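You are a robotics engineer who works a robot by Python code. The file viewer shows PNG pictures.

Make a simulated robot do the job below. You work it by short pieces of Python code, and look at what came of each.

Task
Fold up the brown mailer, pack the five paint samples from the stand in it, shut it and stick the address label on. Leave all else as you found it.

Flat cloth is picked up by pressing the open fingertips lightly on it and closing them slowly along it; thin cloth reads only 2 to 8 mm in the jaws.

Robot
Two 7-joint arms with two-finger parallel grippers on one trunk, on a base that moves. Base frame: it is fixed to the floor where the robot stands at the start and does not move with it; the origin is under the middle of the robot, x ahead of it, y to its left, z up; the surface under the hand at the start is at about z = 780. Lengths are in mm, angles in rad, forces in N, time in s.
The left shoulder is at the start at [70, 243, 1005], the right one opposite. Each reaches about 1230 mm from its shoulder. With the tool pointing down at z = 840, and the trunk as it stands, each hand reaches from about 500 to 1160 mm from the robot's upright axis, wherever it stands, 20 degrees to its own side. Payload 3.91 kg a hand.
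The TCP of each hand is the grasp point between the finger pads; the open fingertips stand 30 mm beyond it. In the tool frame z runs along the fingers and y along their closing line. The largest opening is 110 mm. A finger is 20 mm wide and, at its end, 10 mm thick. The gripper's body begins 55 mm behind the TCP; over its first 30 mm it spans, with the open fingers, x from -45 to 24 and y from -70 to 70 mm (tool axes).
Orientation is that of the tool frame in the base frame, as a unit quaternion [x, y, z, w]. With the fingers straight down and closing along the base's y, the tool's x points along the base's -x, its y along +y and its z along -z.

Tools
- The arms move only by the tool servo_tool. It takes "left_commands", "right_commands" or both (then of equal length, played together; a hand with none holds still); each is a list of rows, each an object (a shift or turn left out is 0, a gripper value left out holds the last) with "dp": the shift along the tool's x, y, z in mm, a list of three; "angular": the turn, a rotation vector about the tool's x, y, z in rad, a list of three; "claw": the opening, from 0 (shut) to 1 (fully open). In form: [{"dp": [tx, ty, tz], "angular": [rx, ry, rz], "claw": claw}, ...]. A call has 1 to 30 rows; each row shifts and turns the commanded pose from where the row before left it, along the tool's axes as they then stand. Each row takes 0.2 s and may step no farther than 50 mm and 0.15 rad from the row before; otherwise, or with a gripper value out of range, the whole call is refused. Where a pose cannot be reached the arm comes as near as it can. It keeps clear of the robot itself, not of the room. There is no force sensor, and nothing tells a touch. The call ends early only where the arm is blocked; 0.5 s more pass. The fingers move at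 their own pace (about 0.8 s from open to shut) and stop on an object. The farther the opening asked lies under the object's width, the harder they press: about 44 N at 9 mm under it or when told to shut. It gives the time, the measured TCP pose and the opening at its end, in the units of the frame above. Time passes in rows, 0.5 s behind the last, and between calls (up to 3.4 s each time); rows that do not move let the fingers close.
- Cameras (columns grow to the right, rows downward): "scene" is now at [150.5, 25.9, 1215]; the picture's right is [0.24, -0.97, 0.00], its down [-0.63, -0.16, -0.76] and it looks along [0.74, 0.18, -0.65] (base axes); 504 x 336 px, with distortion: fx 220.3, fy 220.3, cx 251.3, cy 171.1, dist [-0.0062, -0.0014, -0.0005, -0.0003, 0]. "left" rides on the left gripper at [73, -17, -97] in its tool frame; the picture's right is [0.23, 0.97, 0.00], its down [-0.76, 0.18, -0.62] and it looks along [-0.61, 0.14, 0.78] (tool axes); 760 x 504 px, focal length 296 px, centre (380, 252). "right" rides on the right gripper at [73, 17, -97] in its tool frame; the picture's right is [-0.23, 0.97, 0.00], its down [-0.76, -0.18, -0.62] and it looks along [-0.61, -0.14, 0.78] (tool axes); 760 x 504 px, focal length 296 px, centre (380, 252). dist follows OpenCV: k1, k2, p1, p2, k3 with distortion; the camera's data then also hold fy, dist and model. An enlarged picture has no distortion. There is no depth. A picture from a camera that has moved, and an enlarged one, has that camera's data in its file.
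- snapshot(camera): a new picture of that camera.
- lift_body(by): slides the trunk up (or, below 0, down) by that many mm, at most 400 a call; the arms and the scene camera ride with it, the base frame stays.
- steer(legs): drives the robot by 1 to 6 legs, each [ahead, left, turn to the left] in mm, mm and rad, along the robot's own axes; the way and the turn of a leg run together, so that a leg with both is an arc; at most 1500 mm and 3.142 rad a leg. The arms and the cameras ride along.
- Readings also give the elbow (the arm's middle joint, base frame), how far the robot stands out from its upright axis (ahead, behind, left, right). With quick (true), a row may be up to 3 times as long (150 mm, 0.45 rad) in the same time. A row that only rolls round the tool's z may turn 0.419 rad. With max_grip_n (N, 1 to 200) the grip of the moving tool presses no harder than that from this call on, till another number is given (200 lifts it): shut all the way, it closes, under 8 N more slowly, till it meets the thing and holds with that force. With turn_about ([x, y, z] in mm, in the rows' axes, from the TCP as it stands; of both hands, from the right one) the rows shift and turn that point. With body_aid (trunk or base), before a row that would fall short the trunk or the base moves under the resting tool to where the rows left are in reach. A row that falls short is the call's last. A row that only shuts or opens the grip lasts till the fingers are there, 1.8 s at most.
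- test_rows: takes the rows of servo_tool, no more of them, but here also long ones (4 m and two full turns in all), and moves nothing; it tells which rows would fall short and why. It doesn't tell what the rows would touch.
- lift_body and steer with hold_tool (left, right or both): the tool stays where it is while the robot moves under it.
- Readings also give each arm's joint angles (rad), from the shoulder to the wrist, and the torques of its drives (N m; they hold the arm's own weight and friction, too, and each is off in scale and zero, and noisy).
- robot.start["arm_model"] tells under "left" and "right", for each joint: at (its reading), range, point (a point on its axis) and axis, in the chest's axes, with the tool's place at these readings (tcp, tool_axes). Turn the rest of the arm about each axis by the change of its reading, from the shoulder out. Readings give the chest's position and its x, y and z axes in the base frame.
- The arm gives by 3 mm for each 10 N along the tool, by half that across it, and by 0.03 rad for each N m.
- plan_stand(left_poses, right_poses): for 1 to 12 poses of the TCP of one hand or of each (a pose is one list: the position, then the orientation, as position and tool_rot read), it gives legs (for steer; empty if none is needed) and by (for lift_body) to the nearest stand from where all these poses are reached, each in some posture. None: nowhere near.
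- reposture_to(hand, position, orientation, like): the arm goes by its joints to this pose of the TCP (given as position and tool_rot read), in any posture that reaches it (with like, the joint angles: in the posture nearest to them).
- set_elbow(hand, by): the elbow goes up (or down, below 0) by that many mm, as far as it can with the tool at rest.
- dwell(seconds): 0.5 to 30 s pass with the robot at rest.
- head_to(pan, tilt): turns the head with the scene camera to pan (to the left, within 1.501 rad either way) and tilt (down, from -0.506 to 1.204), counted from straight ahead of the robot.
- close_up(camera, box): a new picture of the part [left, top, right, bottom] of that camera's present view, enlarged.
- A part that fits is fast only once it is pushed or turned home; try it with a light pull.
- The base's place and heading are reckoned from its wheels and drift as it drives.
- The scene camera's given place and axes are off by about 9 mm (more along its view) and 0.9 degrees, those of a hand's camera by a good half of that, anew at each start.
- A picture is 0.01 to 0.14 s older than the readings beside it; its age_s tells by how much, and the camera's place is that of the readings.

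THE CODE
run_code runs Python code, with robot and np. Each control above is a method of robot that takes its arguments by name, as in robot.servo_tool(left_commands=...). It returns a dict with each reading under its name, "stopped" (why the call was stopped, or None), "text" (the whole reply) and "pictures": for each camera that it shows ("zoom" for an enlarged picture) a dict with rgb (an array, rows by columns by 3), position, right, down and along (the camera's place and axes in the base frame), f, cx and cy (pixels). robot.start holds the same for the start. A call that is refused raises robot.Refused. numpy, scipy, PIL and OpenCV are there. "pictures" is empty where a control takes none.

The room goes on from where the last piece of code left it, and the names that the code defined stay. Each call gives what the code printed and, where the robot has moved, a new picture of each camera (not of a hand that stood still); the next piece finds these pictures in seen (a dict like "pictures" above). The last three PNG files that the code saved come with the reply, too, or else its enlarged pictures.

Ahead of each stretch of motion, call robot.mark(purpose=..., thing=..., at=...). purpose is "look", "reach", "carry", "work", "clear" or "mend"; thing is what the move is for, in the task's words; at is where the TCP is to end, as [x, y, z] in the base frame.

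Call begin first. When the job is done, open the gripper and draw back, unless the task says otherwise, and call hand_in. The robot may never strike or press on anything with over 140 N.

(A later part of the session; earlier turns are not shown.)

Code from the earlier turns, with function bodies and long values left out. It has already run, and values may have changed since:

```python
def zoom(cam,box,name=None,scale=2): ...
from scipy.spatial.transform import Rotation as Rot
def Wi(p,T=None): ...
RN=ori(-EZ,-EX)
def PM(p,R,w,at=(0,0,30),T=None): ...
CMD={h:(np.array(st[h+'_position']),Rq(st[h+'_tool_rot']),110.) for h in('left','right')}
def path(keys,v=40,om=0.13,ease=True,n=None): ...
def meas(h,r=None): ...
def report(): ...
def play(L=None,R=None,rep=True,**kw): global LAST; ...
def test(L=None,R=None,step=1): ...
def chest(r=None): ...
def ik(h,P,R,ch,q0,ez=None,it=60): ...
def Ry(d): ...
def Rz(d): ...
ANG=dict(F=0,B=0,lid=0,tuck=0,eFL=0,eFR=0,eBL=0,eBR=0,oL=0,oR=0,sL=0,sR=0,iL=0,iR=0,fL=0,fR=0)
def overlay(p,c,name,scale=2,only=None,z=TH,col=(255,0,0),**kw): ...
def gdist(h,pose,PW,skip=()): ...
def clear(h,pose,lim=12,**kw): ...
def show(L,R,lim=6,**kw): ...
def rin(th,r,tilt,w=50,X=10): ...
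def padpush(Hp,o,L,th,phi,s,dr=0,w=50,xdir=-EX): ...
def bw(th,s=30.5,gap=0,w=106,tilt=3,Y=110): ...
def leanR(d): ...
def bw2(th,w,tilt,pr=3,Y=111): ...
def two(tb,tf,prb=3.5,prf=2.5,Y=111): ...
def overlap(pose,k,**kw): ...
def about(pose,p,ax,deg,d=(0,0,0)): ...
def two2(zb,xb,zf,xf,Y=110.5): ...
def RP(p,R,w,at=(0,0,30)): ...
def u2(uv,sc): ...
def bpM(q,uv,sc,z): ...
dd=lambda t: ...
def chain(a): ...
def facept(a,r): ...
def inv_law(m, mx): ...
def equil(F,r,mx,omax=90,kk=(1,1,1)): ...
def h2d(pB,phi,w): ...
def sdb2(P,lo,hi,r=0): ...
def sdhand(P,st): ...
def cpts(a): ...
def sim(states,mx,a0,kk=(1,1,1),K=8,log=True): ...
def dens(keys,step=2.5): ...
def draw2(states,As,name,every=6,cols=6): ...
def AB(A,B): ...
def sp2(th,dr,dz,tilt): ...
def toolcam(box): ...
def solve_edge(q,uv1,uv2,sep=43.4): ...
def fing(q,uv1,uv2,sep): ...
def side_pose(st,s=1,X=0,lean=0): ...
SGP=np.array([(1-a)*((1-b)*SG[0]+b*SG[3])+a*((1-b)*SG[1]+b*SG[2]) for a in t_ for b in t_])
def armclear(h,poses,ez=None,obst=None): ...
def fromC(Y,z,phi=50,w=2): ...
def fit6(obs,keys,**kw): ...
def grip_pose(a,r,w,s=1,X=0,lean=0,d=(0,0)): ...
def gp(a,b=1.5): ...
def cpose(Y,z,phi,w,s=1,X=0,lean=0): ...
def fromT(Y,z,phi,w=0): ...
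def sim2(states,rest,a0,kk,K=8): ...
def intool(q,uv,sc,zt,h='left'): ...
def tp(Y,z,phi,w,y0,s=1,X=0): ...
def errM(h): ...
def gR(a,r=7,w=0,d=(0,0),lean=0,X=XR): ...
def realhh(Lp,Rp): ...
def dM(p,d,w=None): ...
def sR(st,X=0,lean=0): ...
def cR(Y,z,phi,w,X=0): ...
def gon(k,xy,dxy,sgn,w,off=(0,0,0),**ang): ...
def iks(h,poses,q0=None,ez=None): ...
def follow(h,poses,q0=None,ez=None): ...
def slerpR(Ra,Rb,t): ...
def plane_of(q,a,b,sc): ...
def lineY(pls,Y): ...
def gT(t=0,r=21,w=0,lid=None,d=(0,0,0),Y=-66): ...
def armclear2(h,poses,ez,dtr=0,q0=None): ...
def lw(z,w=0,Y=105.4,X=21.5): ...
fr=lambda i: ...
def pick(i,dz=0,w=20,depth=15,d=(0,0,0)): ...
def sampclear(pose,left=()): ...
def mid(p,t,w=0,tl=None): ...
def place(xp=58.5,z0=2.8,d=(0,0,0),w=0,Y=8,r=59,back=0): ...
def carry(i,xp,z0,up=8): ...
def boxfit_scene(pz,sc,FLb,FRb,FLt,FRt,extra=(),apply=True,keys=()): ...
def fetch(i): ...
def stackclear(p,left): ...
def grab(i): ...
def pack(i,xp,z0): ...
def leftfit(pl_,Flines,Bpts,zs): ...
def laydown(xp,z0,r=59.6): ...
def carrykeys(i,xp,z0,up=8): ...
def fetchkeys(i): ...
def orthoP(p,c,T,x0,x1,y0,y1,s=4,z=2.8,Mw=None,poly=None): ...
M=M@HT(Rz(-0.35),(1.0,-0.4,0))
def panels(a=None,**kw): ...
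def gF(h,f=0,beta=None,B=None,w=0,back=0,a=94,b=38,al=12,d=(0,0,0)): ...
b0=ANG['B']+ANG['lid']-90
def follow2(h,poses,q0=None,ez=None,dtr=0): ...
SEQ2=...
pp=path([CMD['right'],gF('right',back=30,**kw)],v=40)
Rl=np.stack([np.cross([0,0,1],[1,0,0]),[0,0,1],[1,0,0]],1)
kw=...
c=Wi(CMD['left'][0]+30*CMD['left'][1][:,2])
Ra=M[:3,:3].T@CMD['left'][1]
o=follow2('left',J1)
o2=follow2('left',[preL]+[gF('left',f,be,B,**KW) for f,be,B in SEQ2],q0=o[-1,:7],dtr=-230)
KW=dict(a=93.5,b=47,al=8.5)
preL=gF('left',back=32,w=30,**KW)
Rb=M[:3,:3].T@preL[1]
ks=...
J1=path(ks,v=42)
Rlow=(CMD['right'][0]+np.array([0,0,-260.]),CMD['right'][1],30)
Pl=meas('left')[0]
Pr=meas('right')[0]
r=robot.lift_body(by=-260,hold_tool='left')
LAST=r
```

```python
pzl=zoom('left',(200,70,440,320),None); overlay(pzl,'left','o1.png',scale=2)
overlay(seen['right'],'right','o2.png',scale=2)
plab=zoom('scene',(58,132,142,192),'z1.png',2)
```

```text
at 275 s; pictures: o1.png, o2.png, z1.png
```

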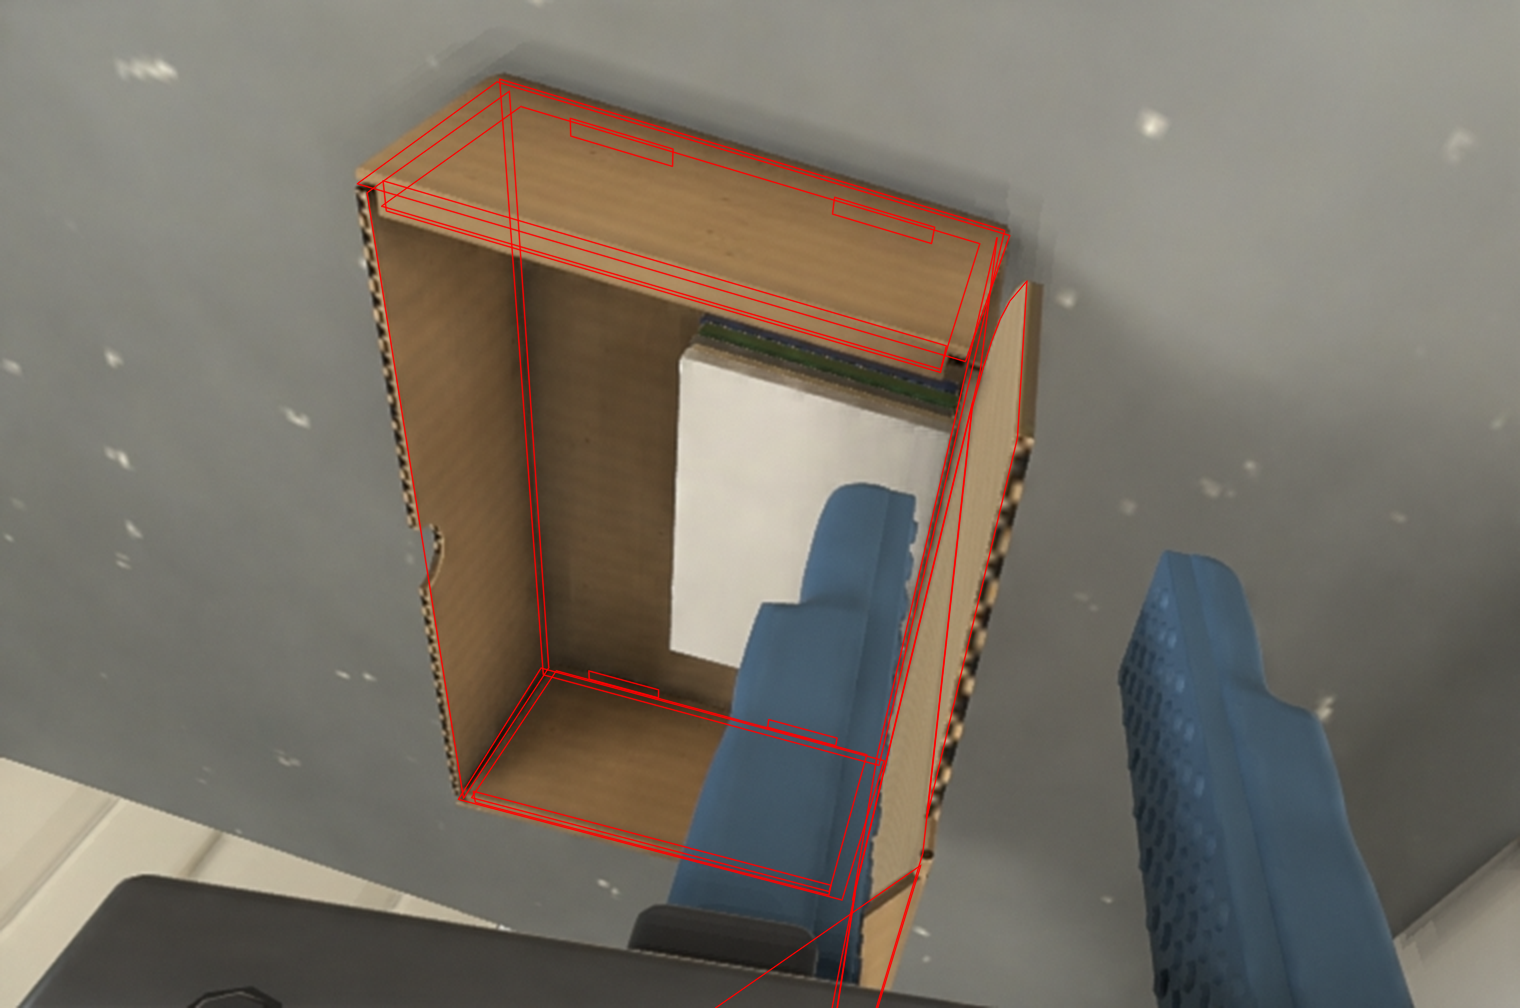

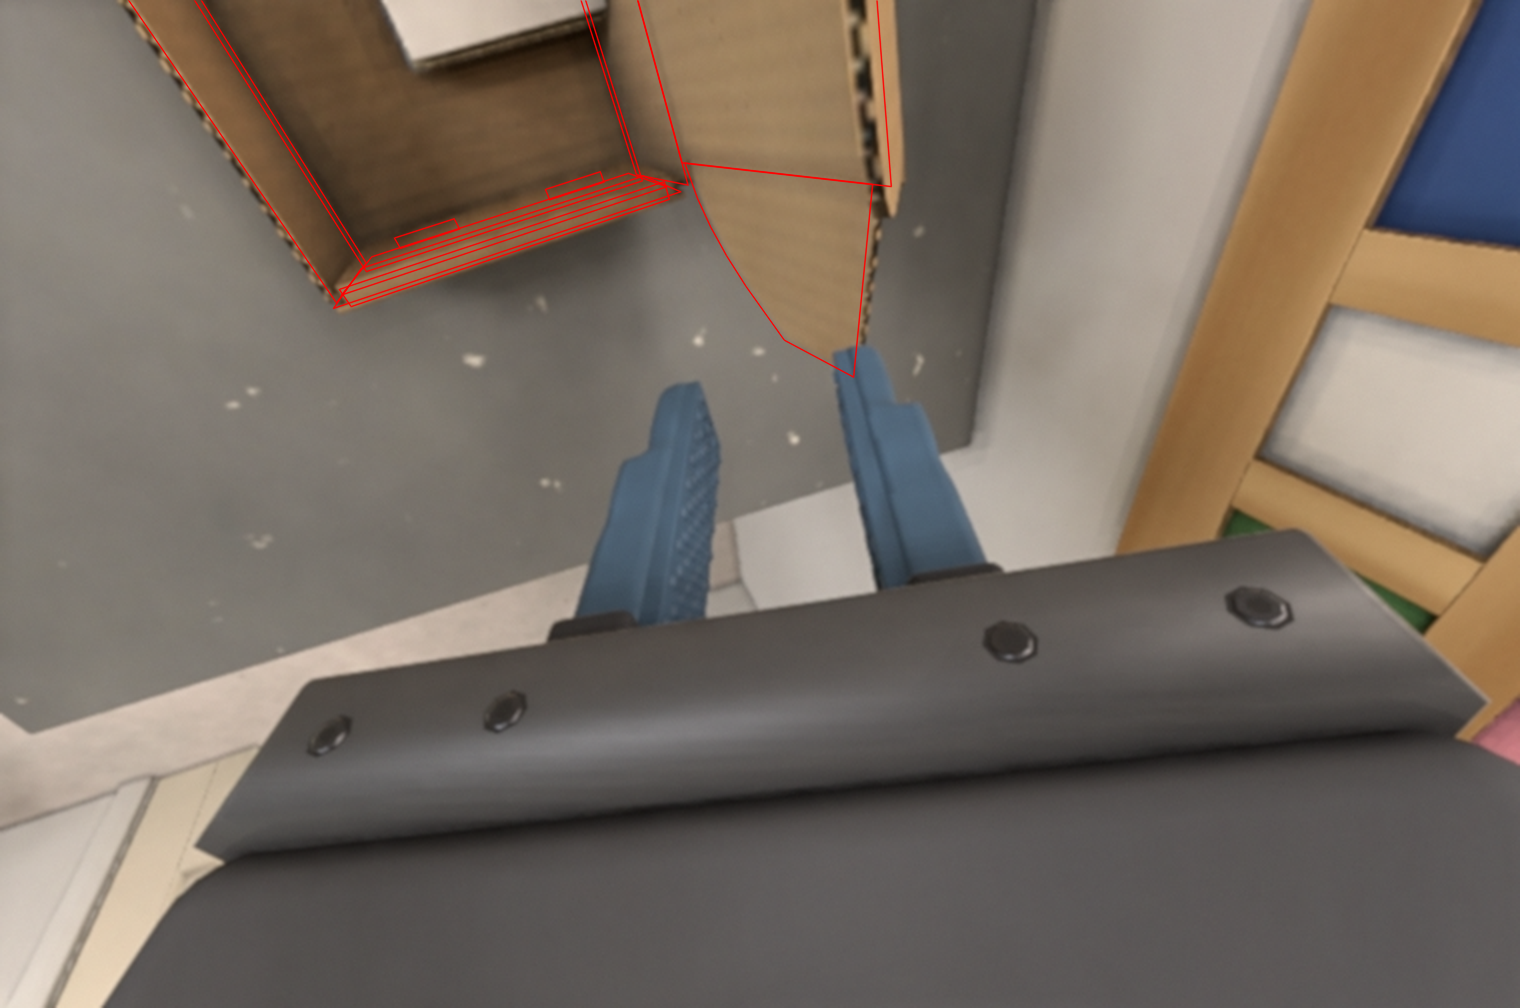

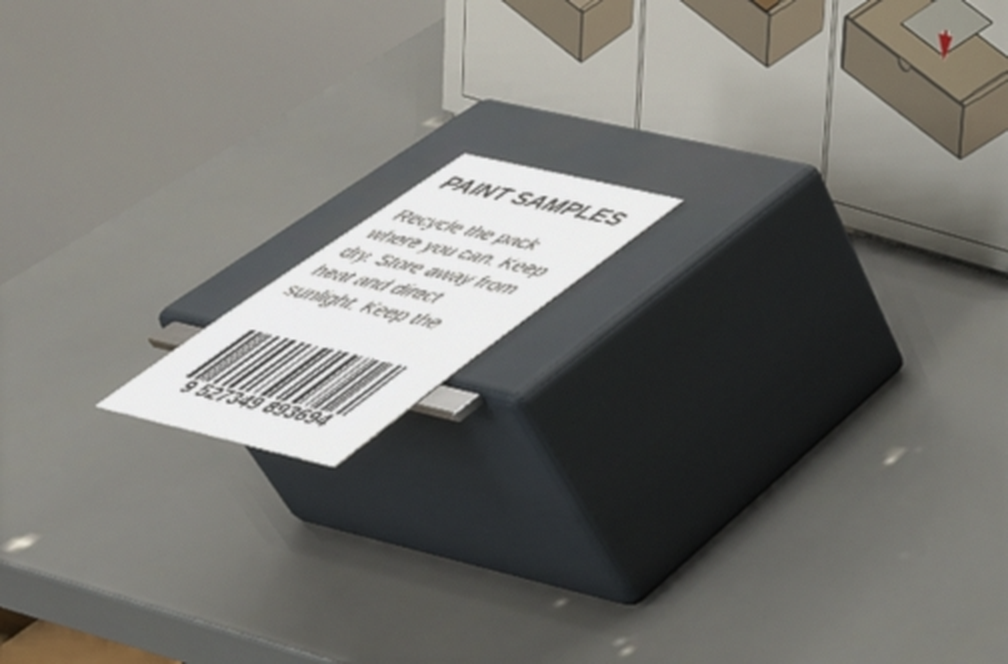

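```python
OFF={'left':np.array([1.8,-0.8,-0.8]),'right':np.array([1.5,1.0,0.3])}
def gFo(h,*a,**k):
    k={**KW,**k}; d=np.array(k.pop('d',(0,0,0)),float)-OFF[h]; return gF(h,*a,d=d,**k)
preR=gFo('right',back=32,w=30); Ra=M[:3,:3].T@CMD['right'][1]; Rb=M[:3,:3].T@preR[1]
JR=path([CMD['right'],PM((68,-146,205),slerpR(Ra,Rb,0.65),30),preR],v=30,om=0.14); JR+=path([preR,gFo('right',w=20)],n=2)
JL=[CMD['left']]*(len(JR)-3)+path([CMD['left'],gFo('left',w=20)],n=3)
show(JL,JR,lim=10); test(JL,JR)
r=play(L=JL,R=JR)
print(Wi(gF('left',**KW)[0]+30*gF('left',**KW)[1][:,2]),Wi(gF('right',**KW)[0]+30*gF('right',**KW)[1][:,2]))
```

```text
l [ 87. 149. 193.] w30 {}  r [  47. -138.  205.] w30 {}   hh (162.3, 'fl')
l [ 87. 149. 193.] w30 {}  r [  57. -142.  205.] w30 {}   hh (170.1, 'fl')
l [ 87. 149. 193.] w30 {}  r [  68. -146.  205.] w30 {}   hh (178.1, 'fl')
l [ 87. 149. 193.] w30 {}  r [  80. -149.  198.] w30 {}   hh (185.8, 'fl')
l [ 85. 148. 183.] w27 {}  r [  85. -150.  193.] w30 {}   hh (188.9, 'fl')
l [ 83. 147. 173.] w23 {'fL': (9.0, 'f+')}  r [  84. -148.  177.] w25 {'fR': (9.8, 'f+')}   hh (184.5, 'fl')
l [ 82. 145. 163.] w20 {'fL': (6.7, 'f+')}  r [  82. -145.  162.] w20 {'fR': (7.1, 'f+')}   hh (180.2, 'fl')
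n 7 step 1 every row is in reach
left tipM [ 82.6 144.3 160.8] err(M) [ 1.  -1.2 -2. ] rot [0.4 0.3 0. ] w 19.7 elbow [ 563.  450. 1144.] q [ 1.79  0.63 -1.65  1.63  1.91 -1.53 -0.49]
right tipM [  83.5 -144.5  162.4] err(M) [1.4 1.2 0.7] rot [-0.4 -0.2 -0.1] w 19.9 elbow [ 734. -609. 1237.] q [ 2.05  0.65 -2.06  1.57 -1.02  1.39 -0.88]
[ 83.51390107 144.5        161.99912809] [  83.51390107 -144.5         161.99912809]
at 278 s; pictures: scene, right, left
```

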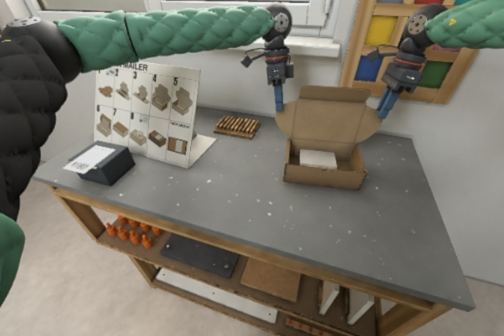

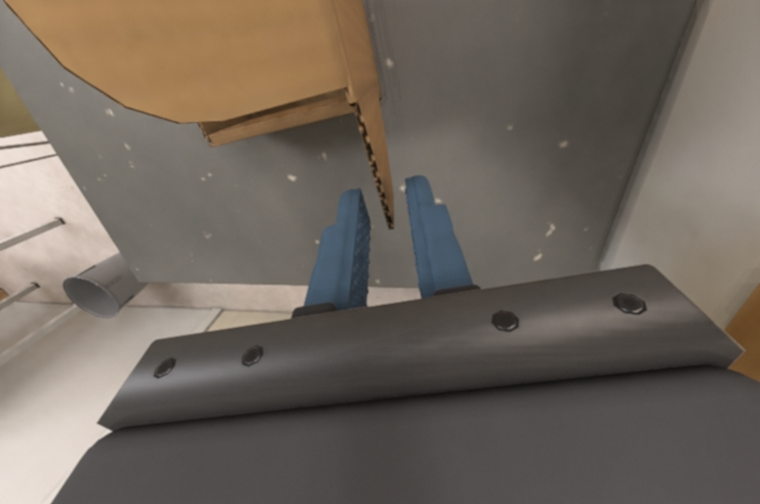

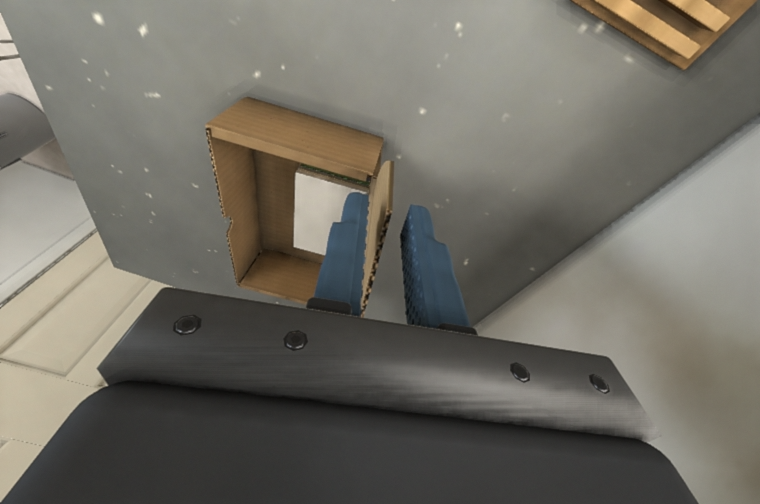

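```python
S1=[(0,b0,84.3),(32,b0,84.3),(64,b0+2,85),(88,b0+8,87),(97,12,89),(97,22,90)]
def both(seq,n): return [path([gFo(h,f,be,B) for f,be,B in seq],n=n) for h in('left','right')]
KL,KR=both(S1,17); print(len(KL),len(KR))
KL=[gFo('left',w=0)]+KL; KR=[gFo('right',w=0)]+KR
KL[0]=(CMD['left'][0],CMD['left'][1],0.); KR[0]=(CMD['right'][0],CMD['right'][1],0.)
test(KL,KR)
robot.mark(purpose='work',thing='lid side flaps of the mailer',at=[float(x) for x in KL[-1][0]])
r=play(L=KL,R=KR,max_grip_n=200)
pz=zoom('scene',(262,90,392,200),'z1.png',2)
```

```text
17 17
n 18 step 1 every row is in reach
left tipM [-11.7  91.2 137.6] err(M) [ 2.1 -1.3 -1.7] rot [ 0.2  0.5 -0.6] w 1.8 elbow [ 553.  420. 1248.] q [ 2.03  0.56 -1.94  2.11  1.3  -1.32  1.79]
right tipM [-11.8 -93.1 139. ] err(M) [ 1.5 -0.3  0.7] rot [-0.4  0.1  0.4] w 1.6 elbow [ 689. -657. 1284.] q [ 2.22  0.72 -2.19  2.16 -1.82  1.06  1.52]
at 283 s; pictures: scene, right, left, z1.png
```

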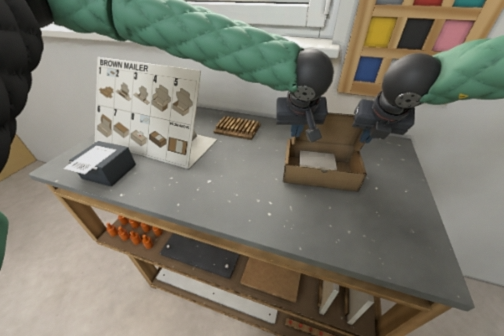

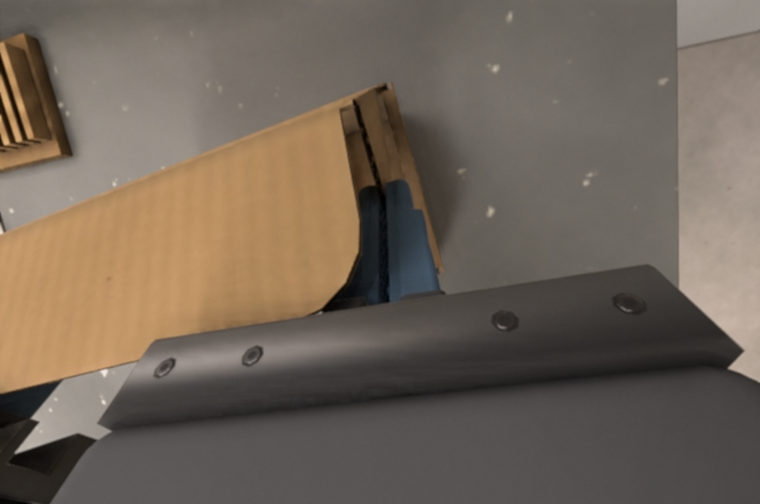

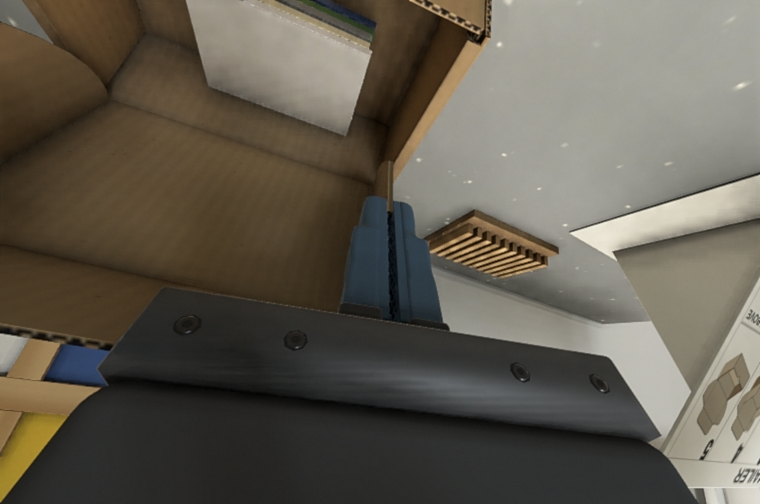

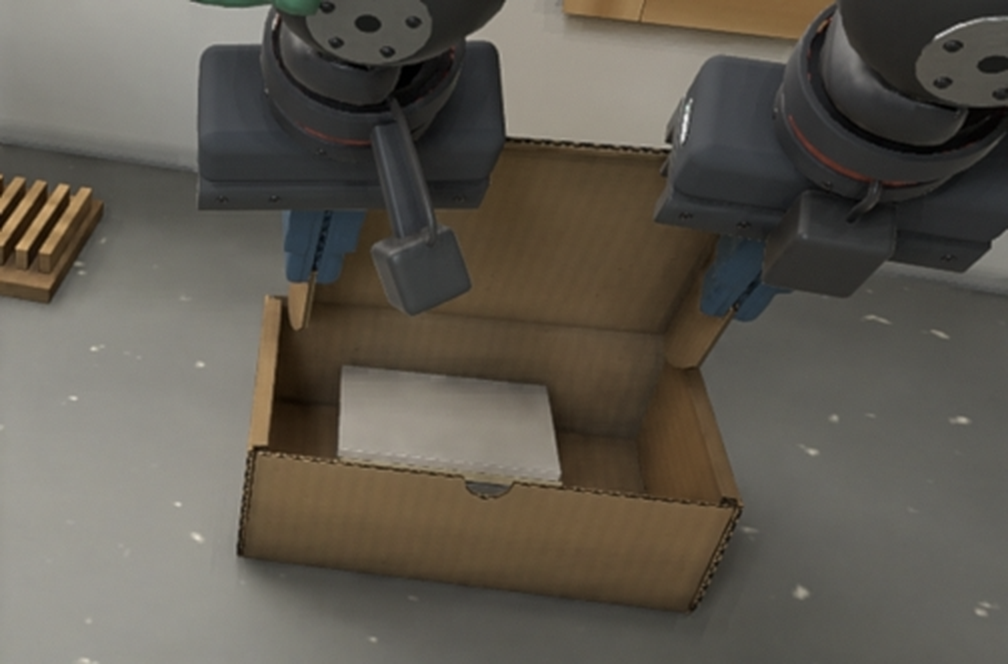

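```python
kw=dict(fL=97,fR=97,B=90,lid=22)
overlay(pz,'scene','o2.png',scale=3,**kw); overlay(seen['left'],'left','o1.png',scale=2,**kw); overlay(seen['right'],'right','o3.png',scale=2,**kw)
```

```text
at 283 s; pictures: o2.png, o1.png, o3.png
```

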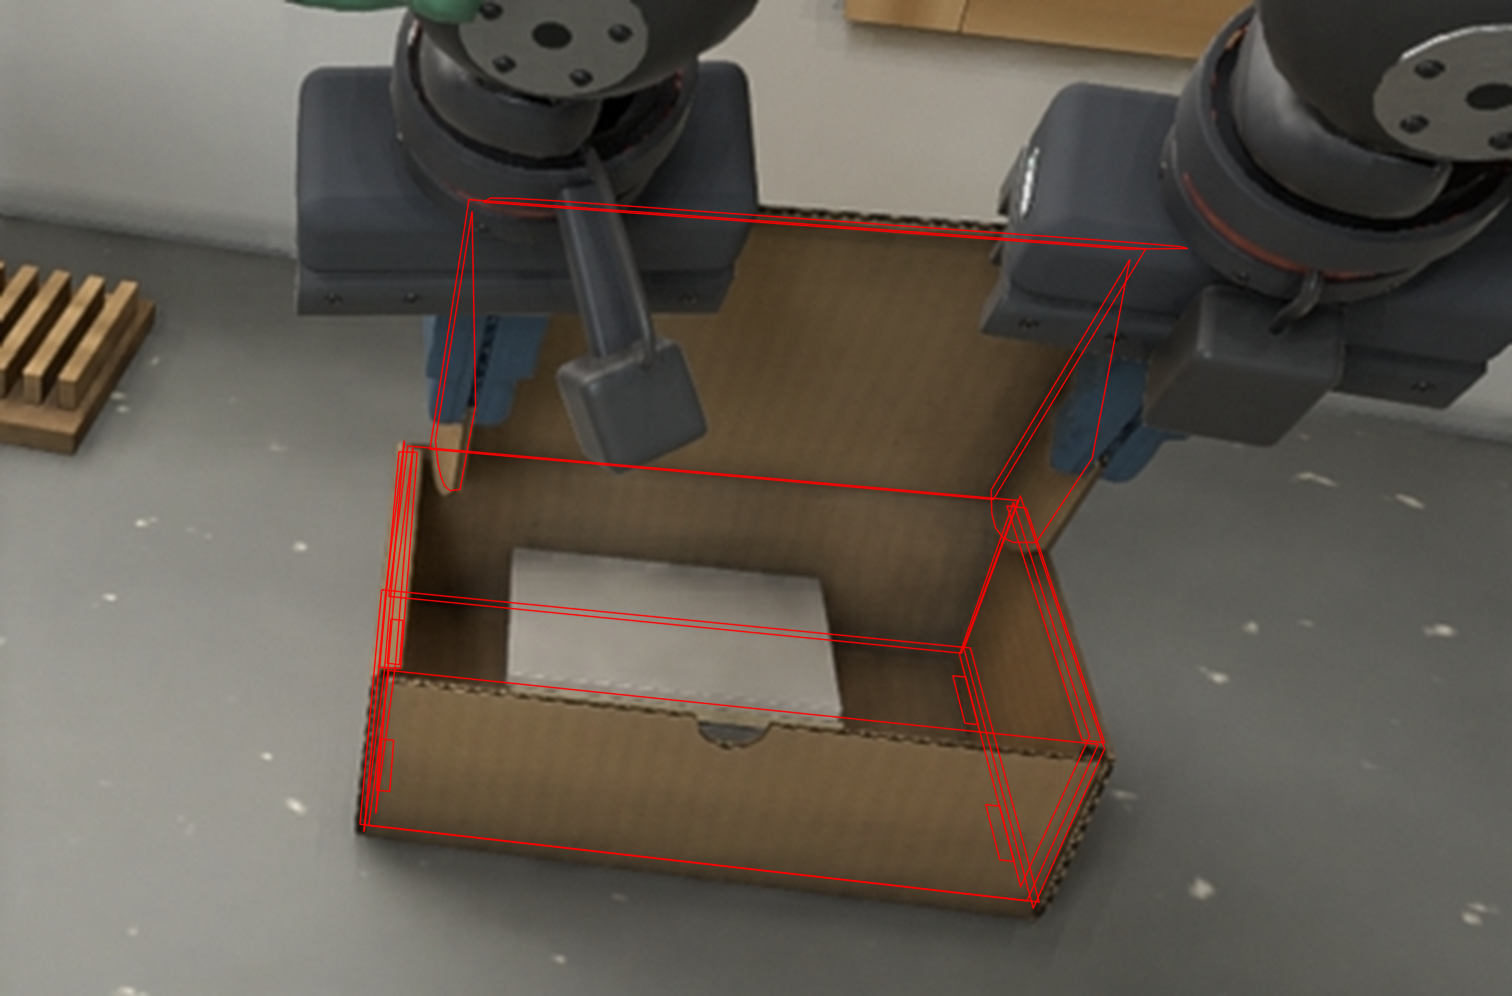

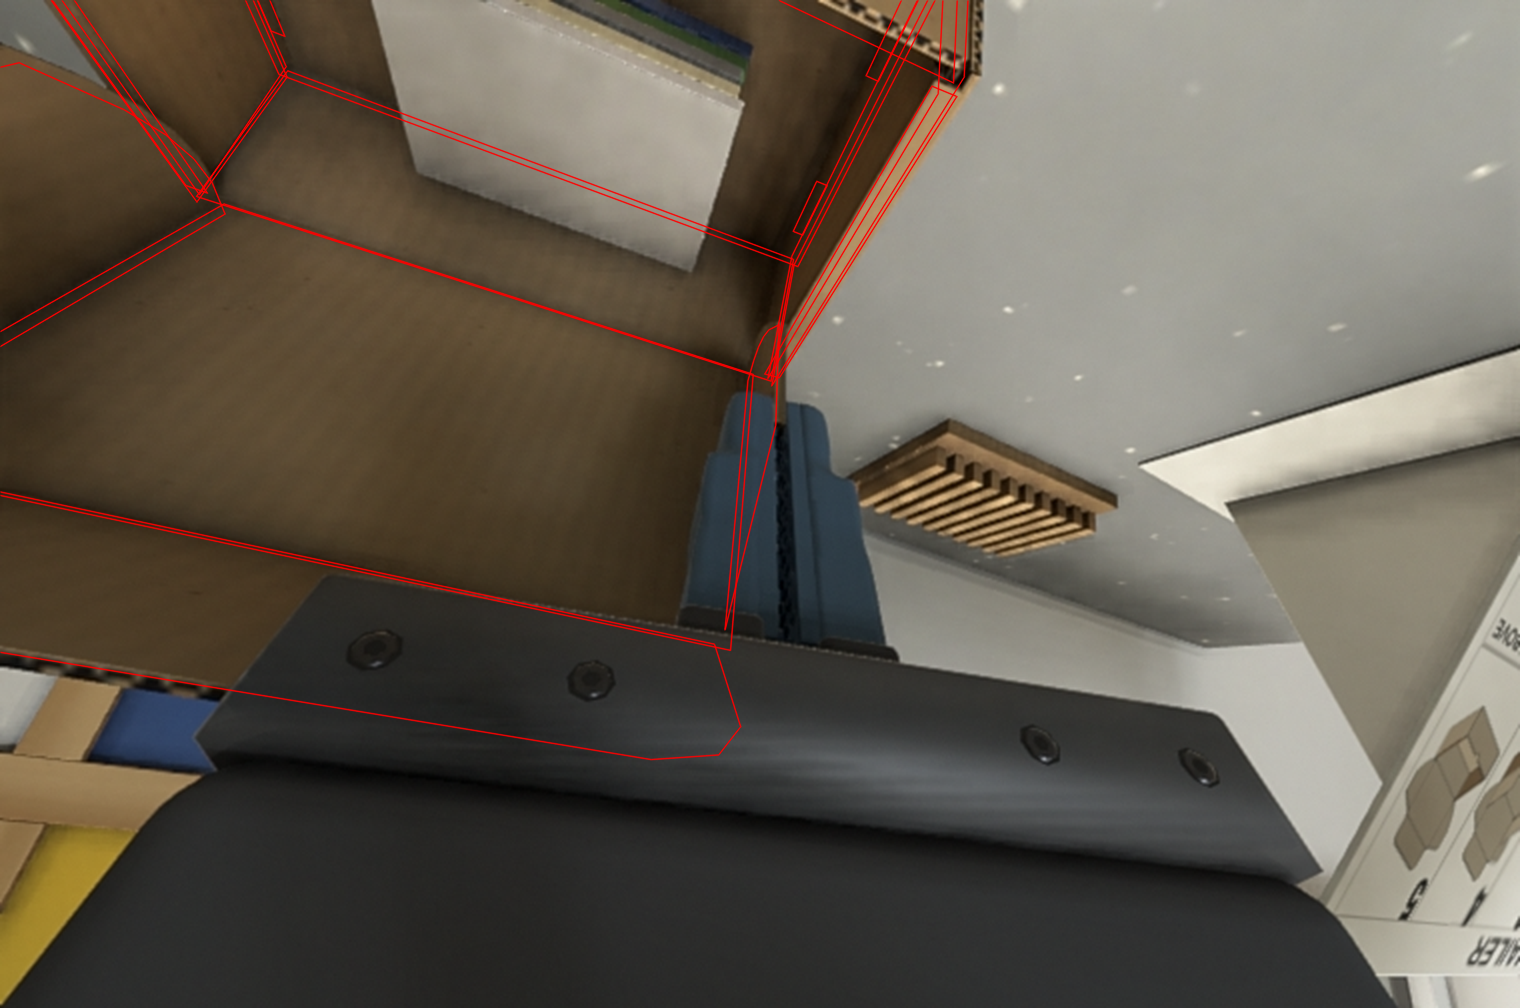

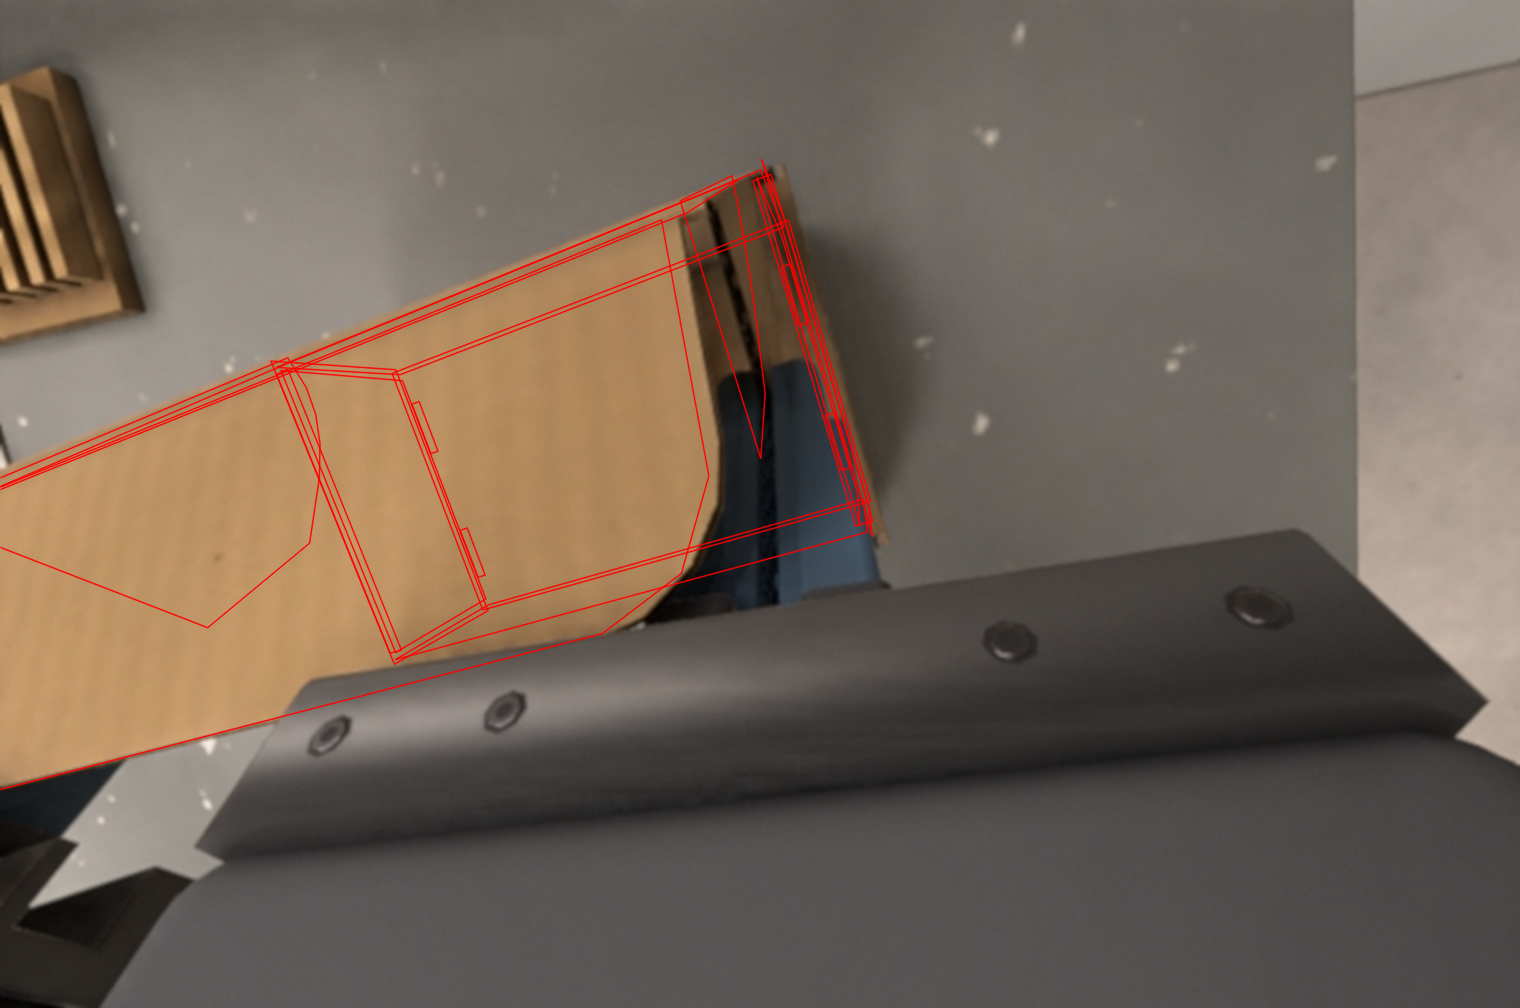

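```python
S2=[(97,22,90),(97,38,90),(96,54,90)]
KL=path([CMD['left']]+[gFo('left',f,be,B,d=(0,0,0.6)) for f,be,B in S2[1:]],n=7); KR=path([CMD['right']]+[gFo('right',f,be,B) for f,be,B in S2[1:]],n=7)
t=test(KL,KR)
robot.mark(purpose='work',thing='lid of the mailer',at=[float(x) for x in KL[-1][0]])
r=play(L=KL,R=KR)
pz=zoom('scene',(262,100,392,210),'z1.png',2)
```

```text
n 7 step 1 every row is in reach
left tipM [-36.3  91.9  86.4] err(M) [ 2.2 -1.6 -1.4] rot [0.2 0.3 0.1] w 1.8 elbow [ 593.  380. 1216.] q [ 1.96  0.46 -2.13  2.32  0.57 -1.57  2.24]
right tipM [-37.3 -92.6  87.9] err(M) [0.8 1.1 1.6] rot [-0.1 -0.1 -0. ] w 1.6 elbow [ 717. -682. 1186.] q [ 1.98  0.8  -2.2   2.39 -2.79  1.28  2.  ]
at 285 s; pictures: scene, right, left, z1.png
```

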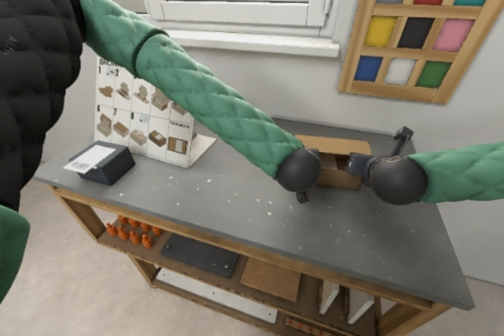

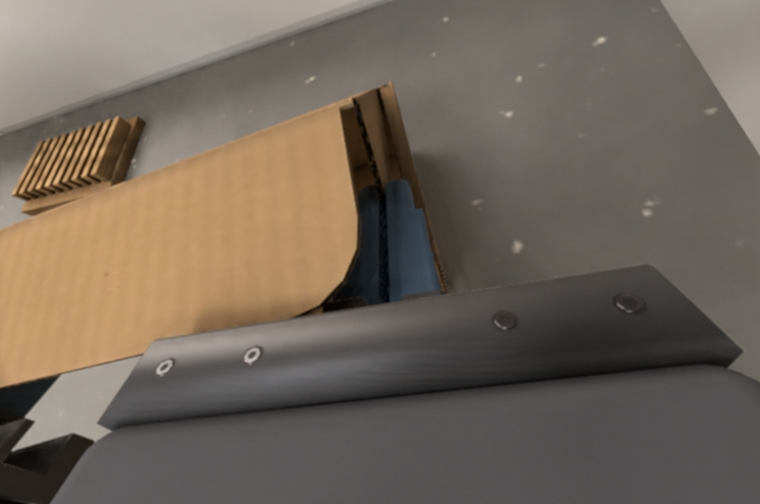

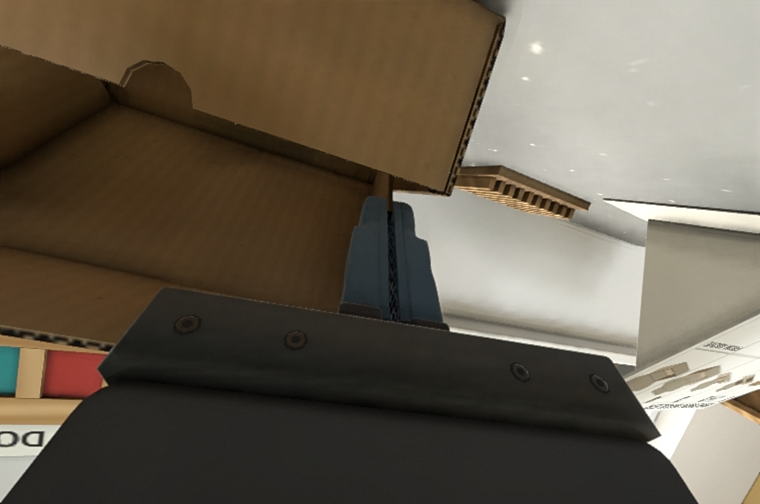

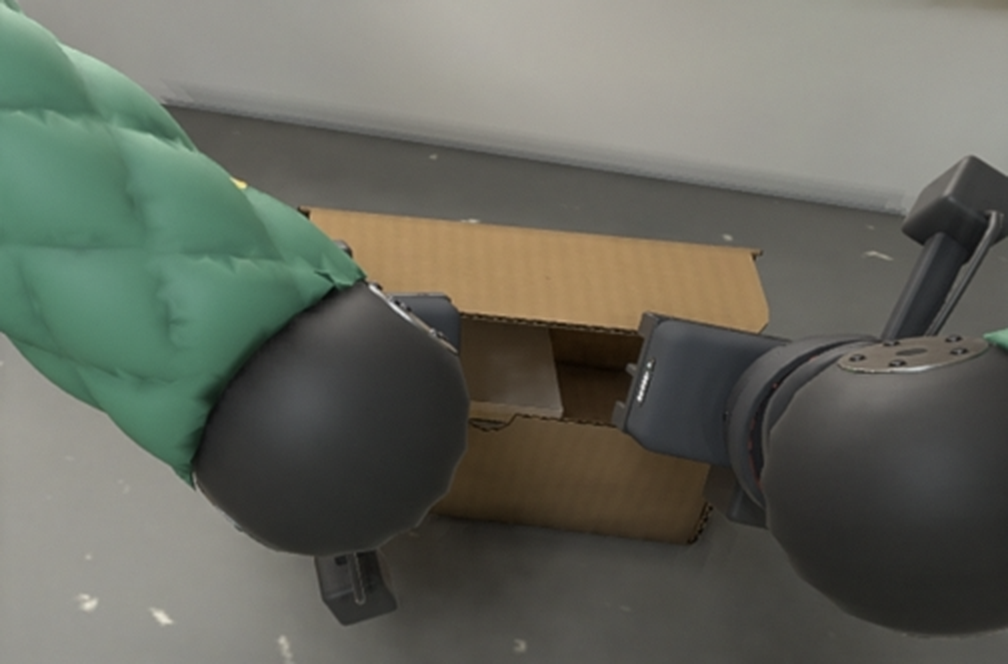

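```python
ANG.update(fL=96,fR=88,B=90,lid=54,tuck=41)
def padpose(A,Bp,Y):
    "pad corners at A (rear, X,z) and Bp (front, X,z); camera toward +Y"
    A=np.array(A,float); Bp=np.array(Bp,float); v=A-Bp; w=np.linalg.norm(v); lean=np.degrees(np.arctan2(v[1],v[0])); c=(A+Bp)/2
    return PM(np.array([c[0],Y,c[1]])-OFF['right'],Ry(-lean)@Rz(-90)@RN,w)
def pinpts(beta,t,dA,r,B=90,gA=0,gB=0):
    P=panels(B=B,lid=beta+90-B,tuck=t); A=P['lid'][0]@np.array([264-dA,0,-gA,1]); Bp=P['tuck'][0]@np.array([264+r,0,-gB,1]); return A[[0,2]],Bp[[0,2]]
def pin(beta,t,dA,r,Y=-25,**k): return padpose(*pinpts(beta,t,dA,r,**k),Y)
p0=pin(54,41,28,40,gA=1.5,gB=2); print(Wi(p0[0]+30*p0[1][:,2]),p0[2])
Ra=M[:3,:3].T@CMD['right'][1]; Rb=M[:3,:3].T@p0[1]; print(np.degrees(Rot.from_matrix(Ra.T@Rb).magnitude()))
k1=gFo('right',90,54,90,w=18,back=1); k2=gFo('right',88,54,90,w=22,back=24,d=(0,-3,0))
k3=PM((-66,-135,128),slerpR(Ra,Rb,0.2),34); k4=PM((-56,-122,168),slerpR(Ra,Rb,0.55),52); k5=PM((-48,-60,166),slerpR(Ra,Rb,0.9),64); k6=dM(p0,(0,-3,12))
N1=path([CMD['right'],k1,k2,k3,k4,k5,k6,p0],v=30,om=0.145)
show(None,N1,lim=12); test(None,N1)
```

```text
[-47.66123296 -26.         138.11268741] 66.00572642295974
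116.16165533898992
r [-39. -97.  86.] w14 {'tuck': (4.9, 'rail'), 'oR': (7.9, 'f+'), 'sR': (6.5, 'f+'), 'iR': (7.8, 'f+'), 'fR': (3.2, 'f+')}   hh (75.1, 'body')
r [ -60. -103.   97.] w22 {'tuck': (9.4, 'g-')}   hh (83.5, 'body')
r [ -64. -120.  111.] w27 {'tuck': (5.3, 'g-')}   hh (109.6, 'body')
r [ -66. -134.  125.] w33 {}   hh (130.6, 'body')
r [ -64. -134.  136.] w37 {}   hh (136.8, 'body')
r [ -62. -133.  147.] w40 {'tuck': (11.4, 'f-')}   hh (142.1, 'body')
r [ -59. -130.  157.] w44 {}   hh (142.2, 'rail')
r [ -57. -127.  164.] w47 {}   hh (139.2, 'rail')
r [ -56. -124.  168.] w51 {}   hh (135.7, 'rail')
r [ -56. -119.  168.] w53 {}   hh (131.3, 'rail')
r [ -56. -110.  167.] w56 {}   hh (124.2, 'rail')
r [-54. -98. 166.] w58 {}   hh (114.8, 'rail')
r [-52. -84. 166.] w60 {}   hh (104.0, 'rail')
r [-49. -68. 166.] w63 {}   hh (92.7, 'rail')
r [-47. -50. 164.] w65 {}   hh (78.9, 'rail')
r [-48. -29. 150.] w66 {'lid': (10.4, 'f+')}   hh (60.1, 'rail')
r [-48. -26. 138.] w66 {'lid': (0.6, 'f+'), 'tuck': (1.9, 'f-')}   hh (56.6, 'rail')
n 17 step 1 every row is in reach
at 285 s; pictures: scene
```

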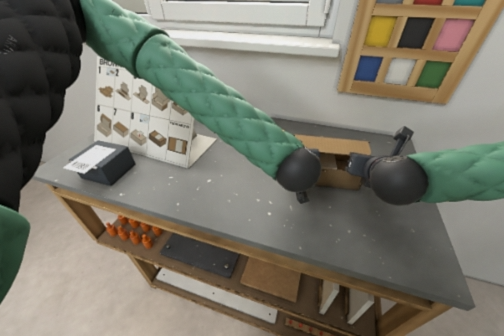

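```python
k0=(CMD['right'][0],CMD['right'][1],18.)
k2=gFo('right',88,54,90,w=20,back=22,d=(0,-3,0)); k25=PM((-62,-126,106),slerpR(Ra,Rb,0.08),26); k3=PM((-65,-136,134),slerpR(Ra,Rb,0.26),36)
N1=[k0]+path([k0,k2,k25,k3,k4,k5,k6],v=30,om=0.145)+path([k6,p0],n=2)
print([min([v[0] for v in clear('right',p,lim=12).values()],default=None) for p in N1])
robot.mark(purpose='reach',thing='tuck flap of the mailer',at=[float(x) for x in p0[0]])
r=play(R=N1)
pz=zoom('scene',(262,100,392,210),None); overlay(pz,'scene','o2.png',scale=3)
pr=robot.snapshot(camera='right')['pictures']['right']; overlay(pr,'right','o1.png',scale=2)
```

```text
[0.6, 7.7, 9.5, 11.8, None, None, None, None, None, None, None, None, None, None, None, None, 10.2, 5.3, 0.6]
left tipM [-36.4  92.8  86.5] err(M) [ 2.1 -0.6 -1.3] rot [ 0.   0.4 -0. ] w 1.8 elbow [ 597.  381. 1217.] q [ 1.96  0.46 -2.13  2.33  0.56 -1.57  2.24]
right tipM [-46.1 -26.5 138.8] err(M) [ 1.6 -0.4  0.7] rot [-0.2 -0.1  0.2] w 66.1 elbow [ 745. -565. 1262.] q [ 2.07  0.56 -2.03  1.84 -1.02  1.41 -0.56]
at 290 s; pictures: scene, right, o2.png, o1.png
```

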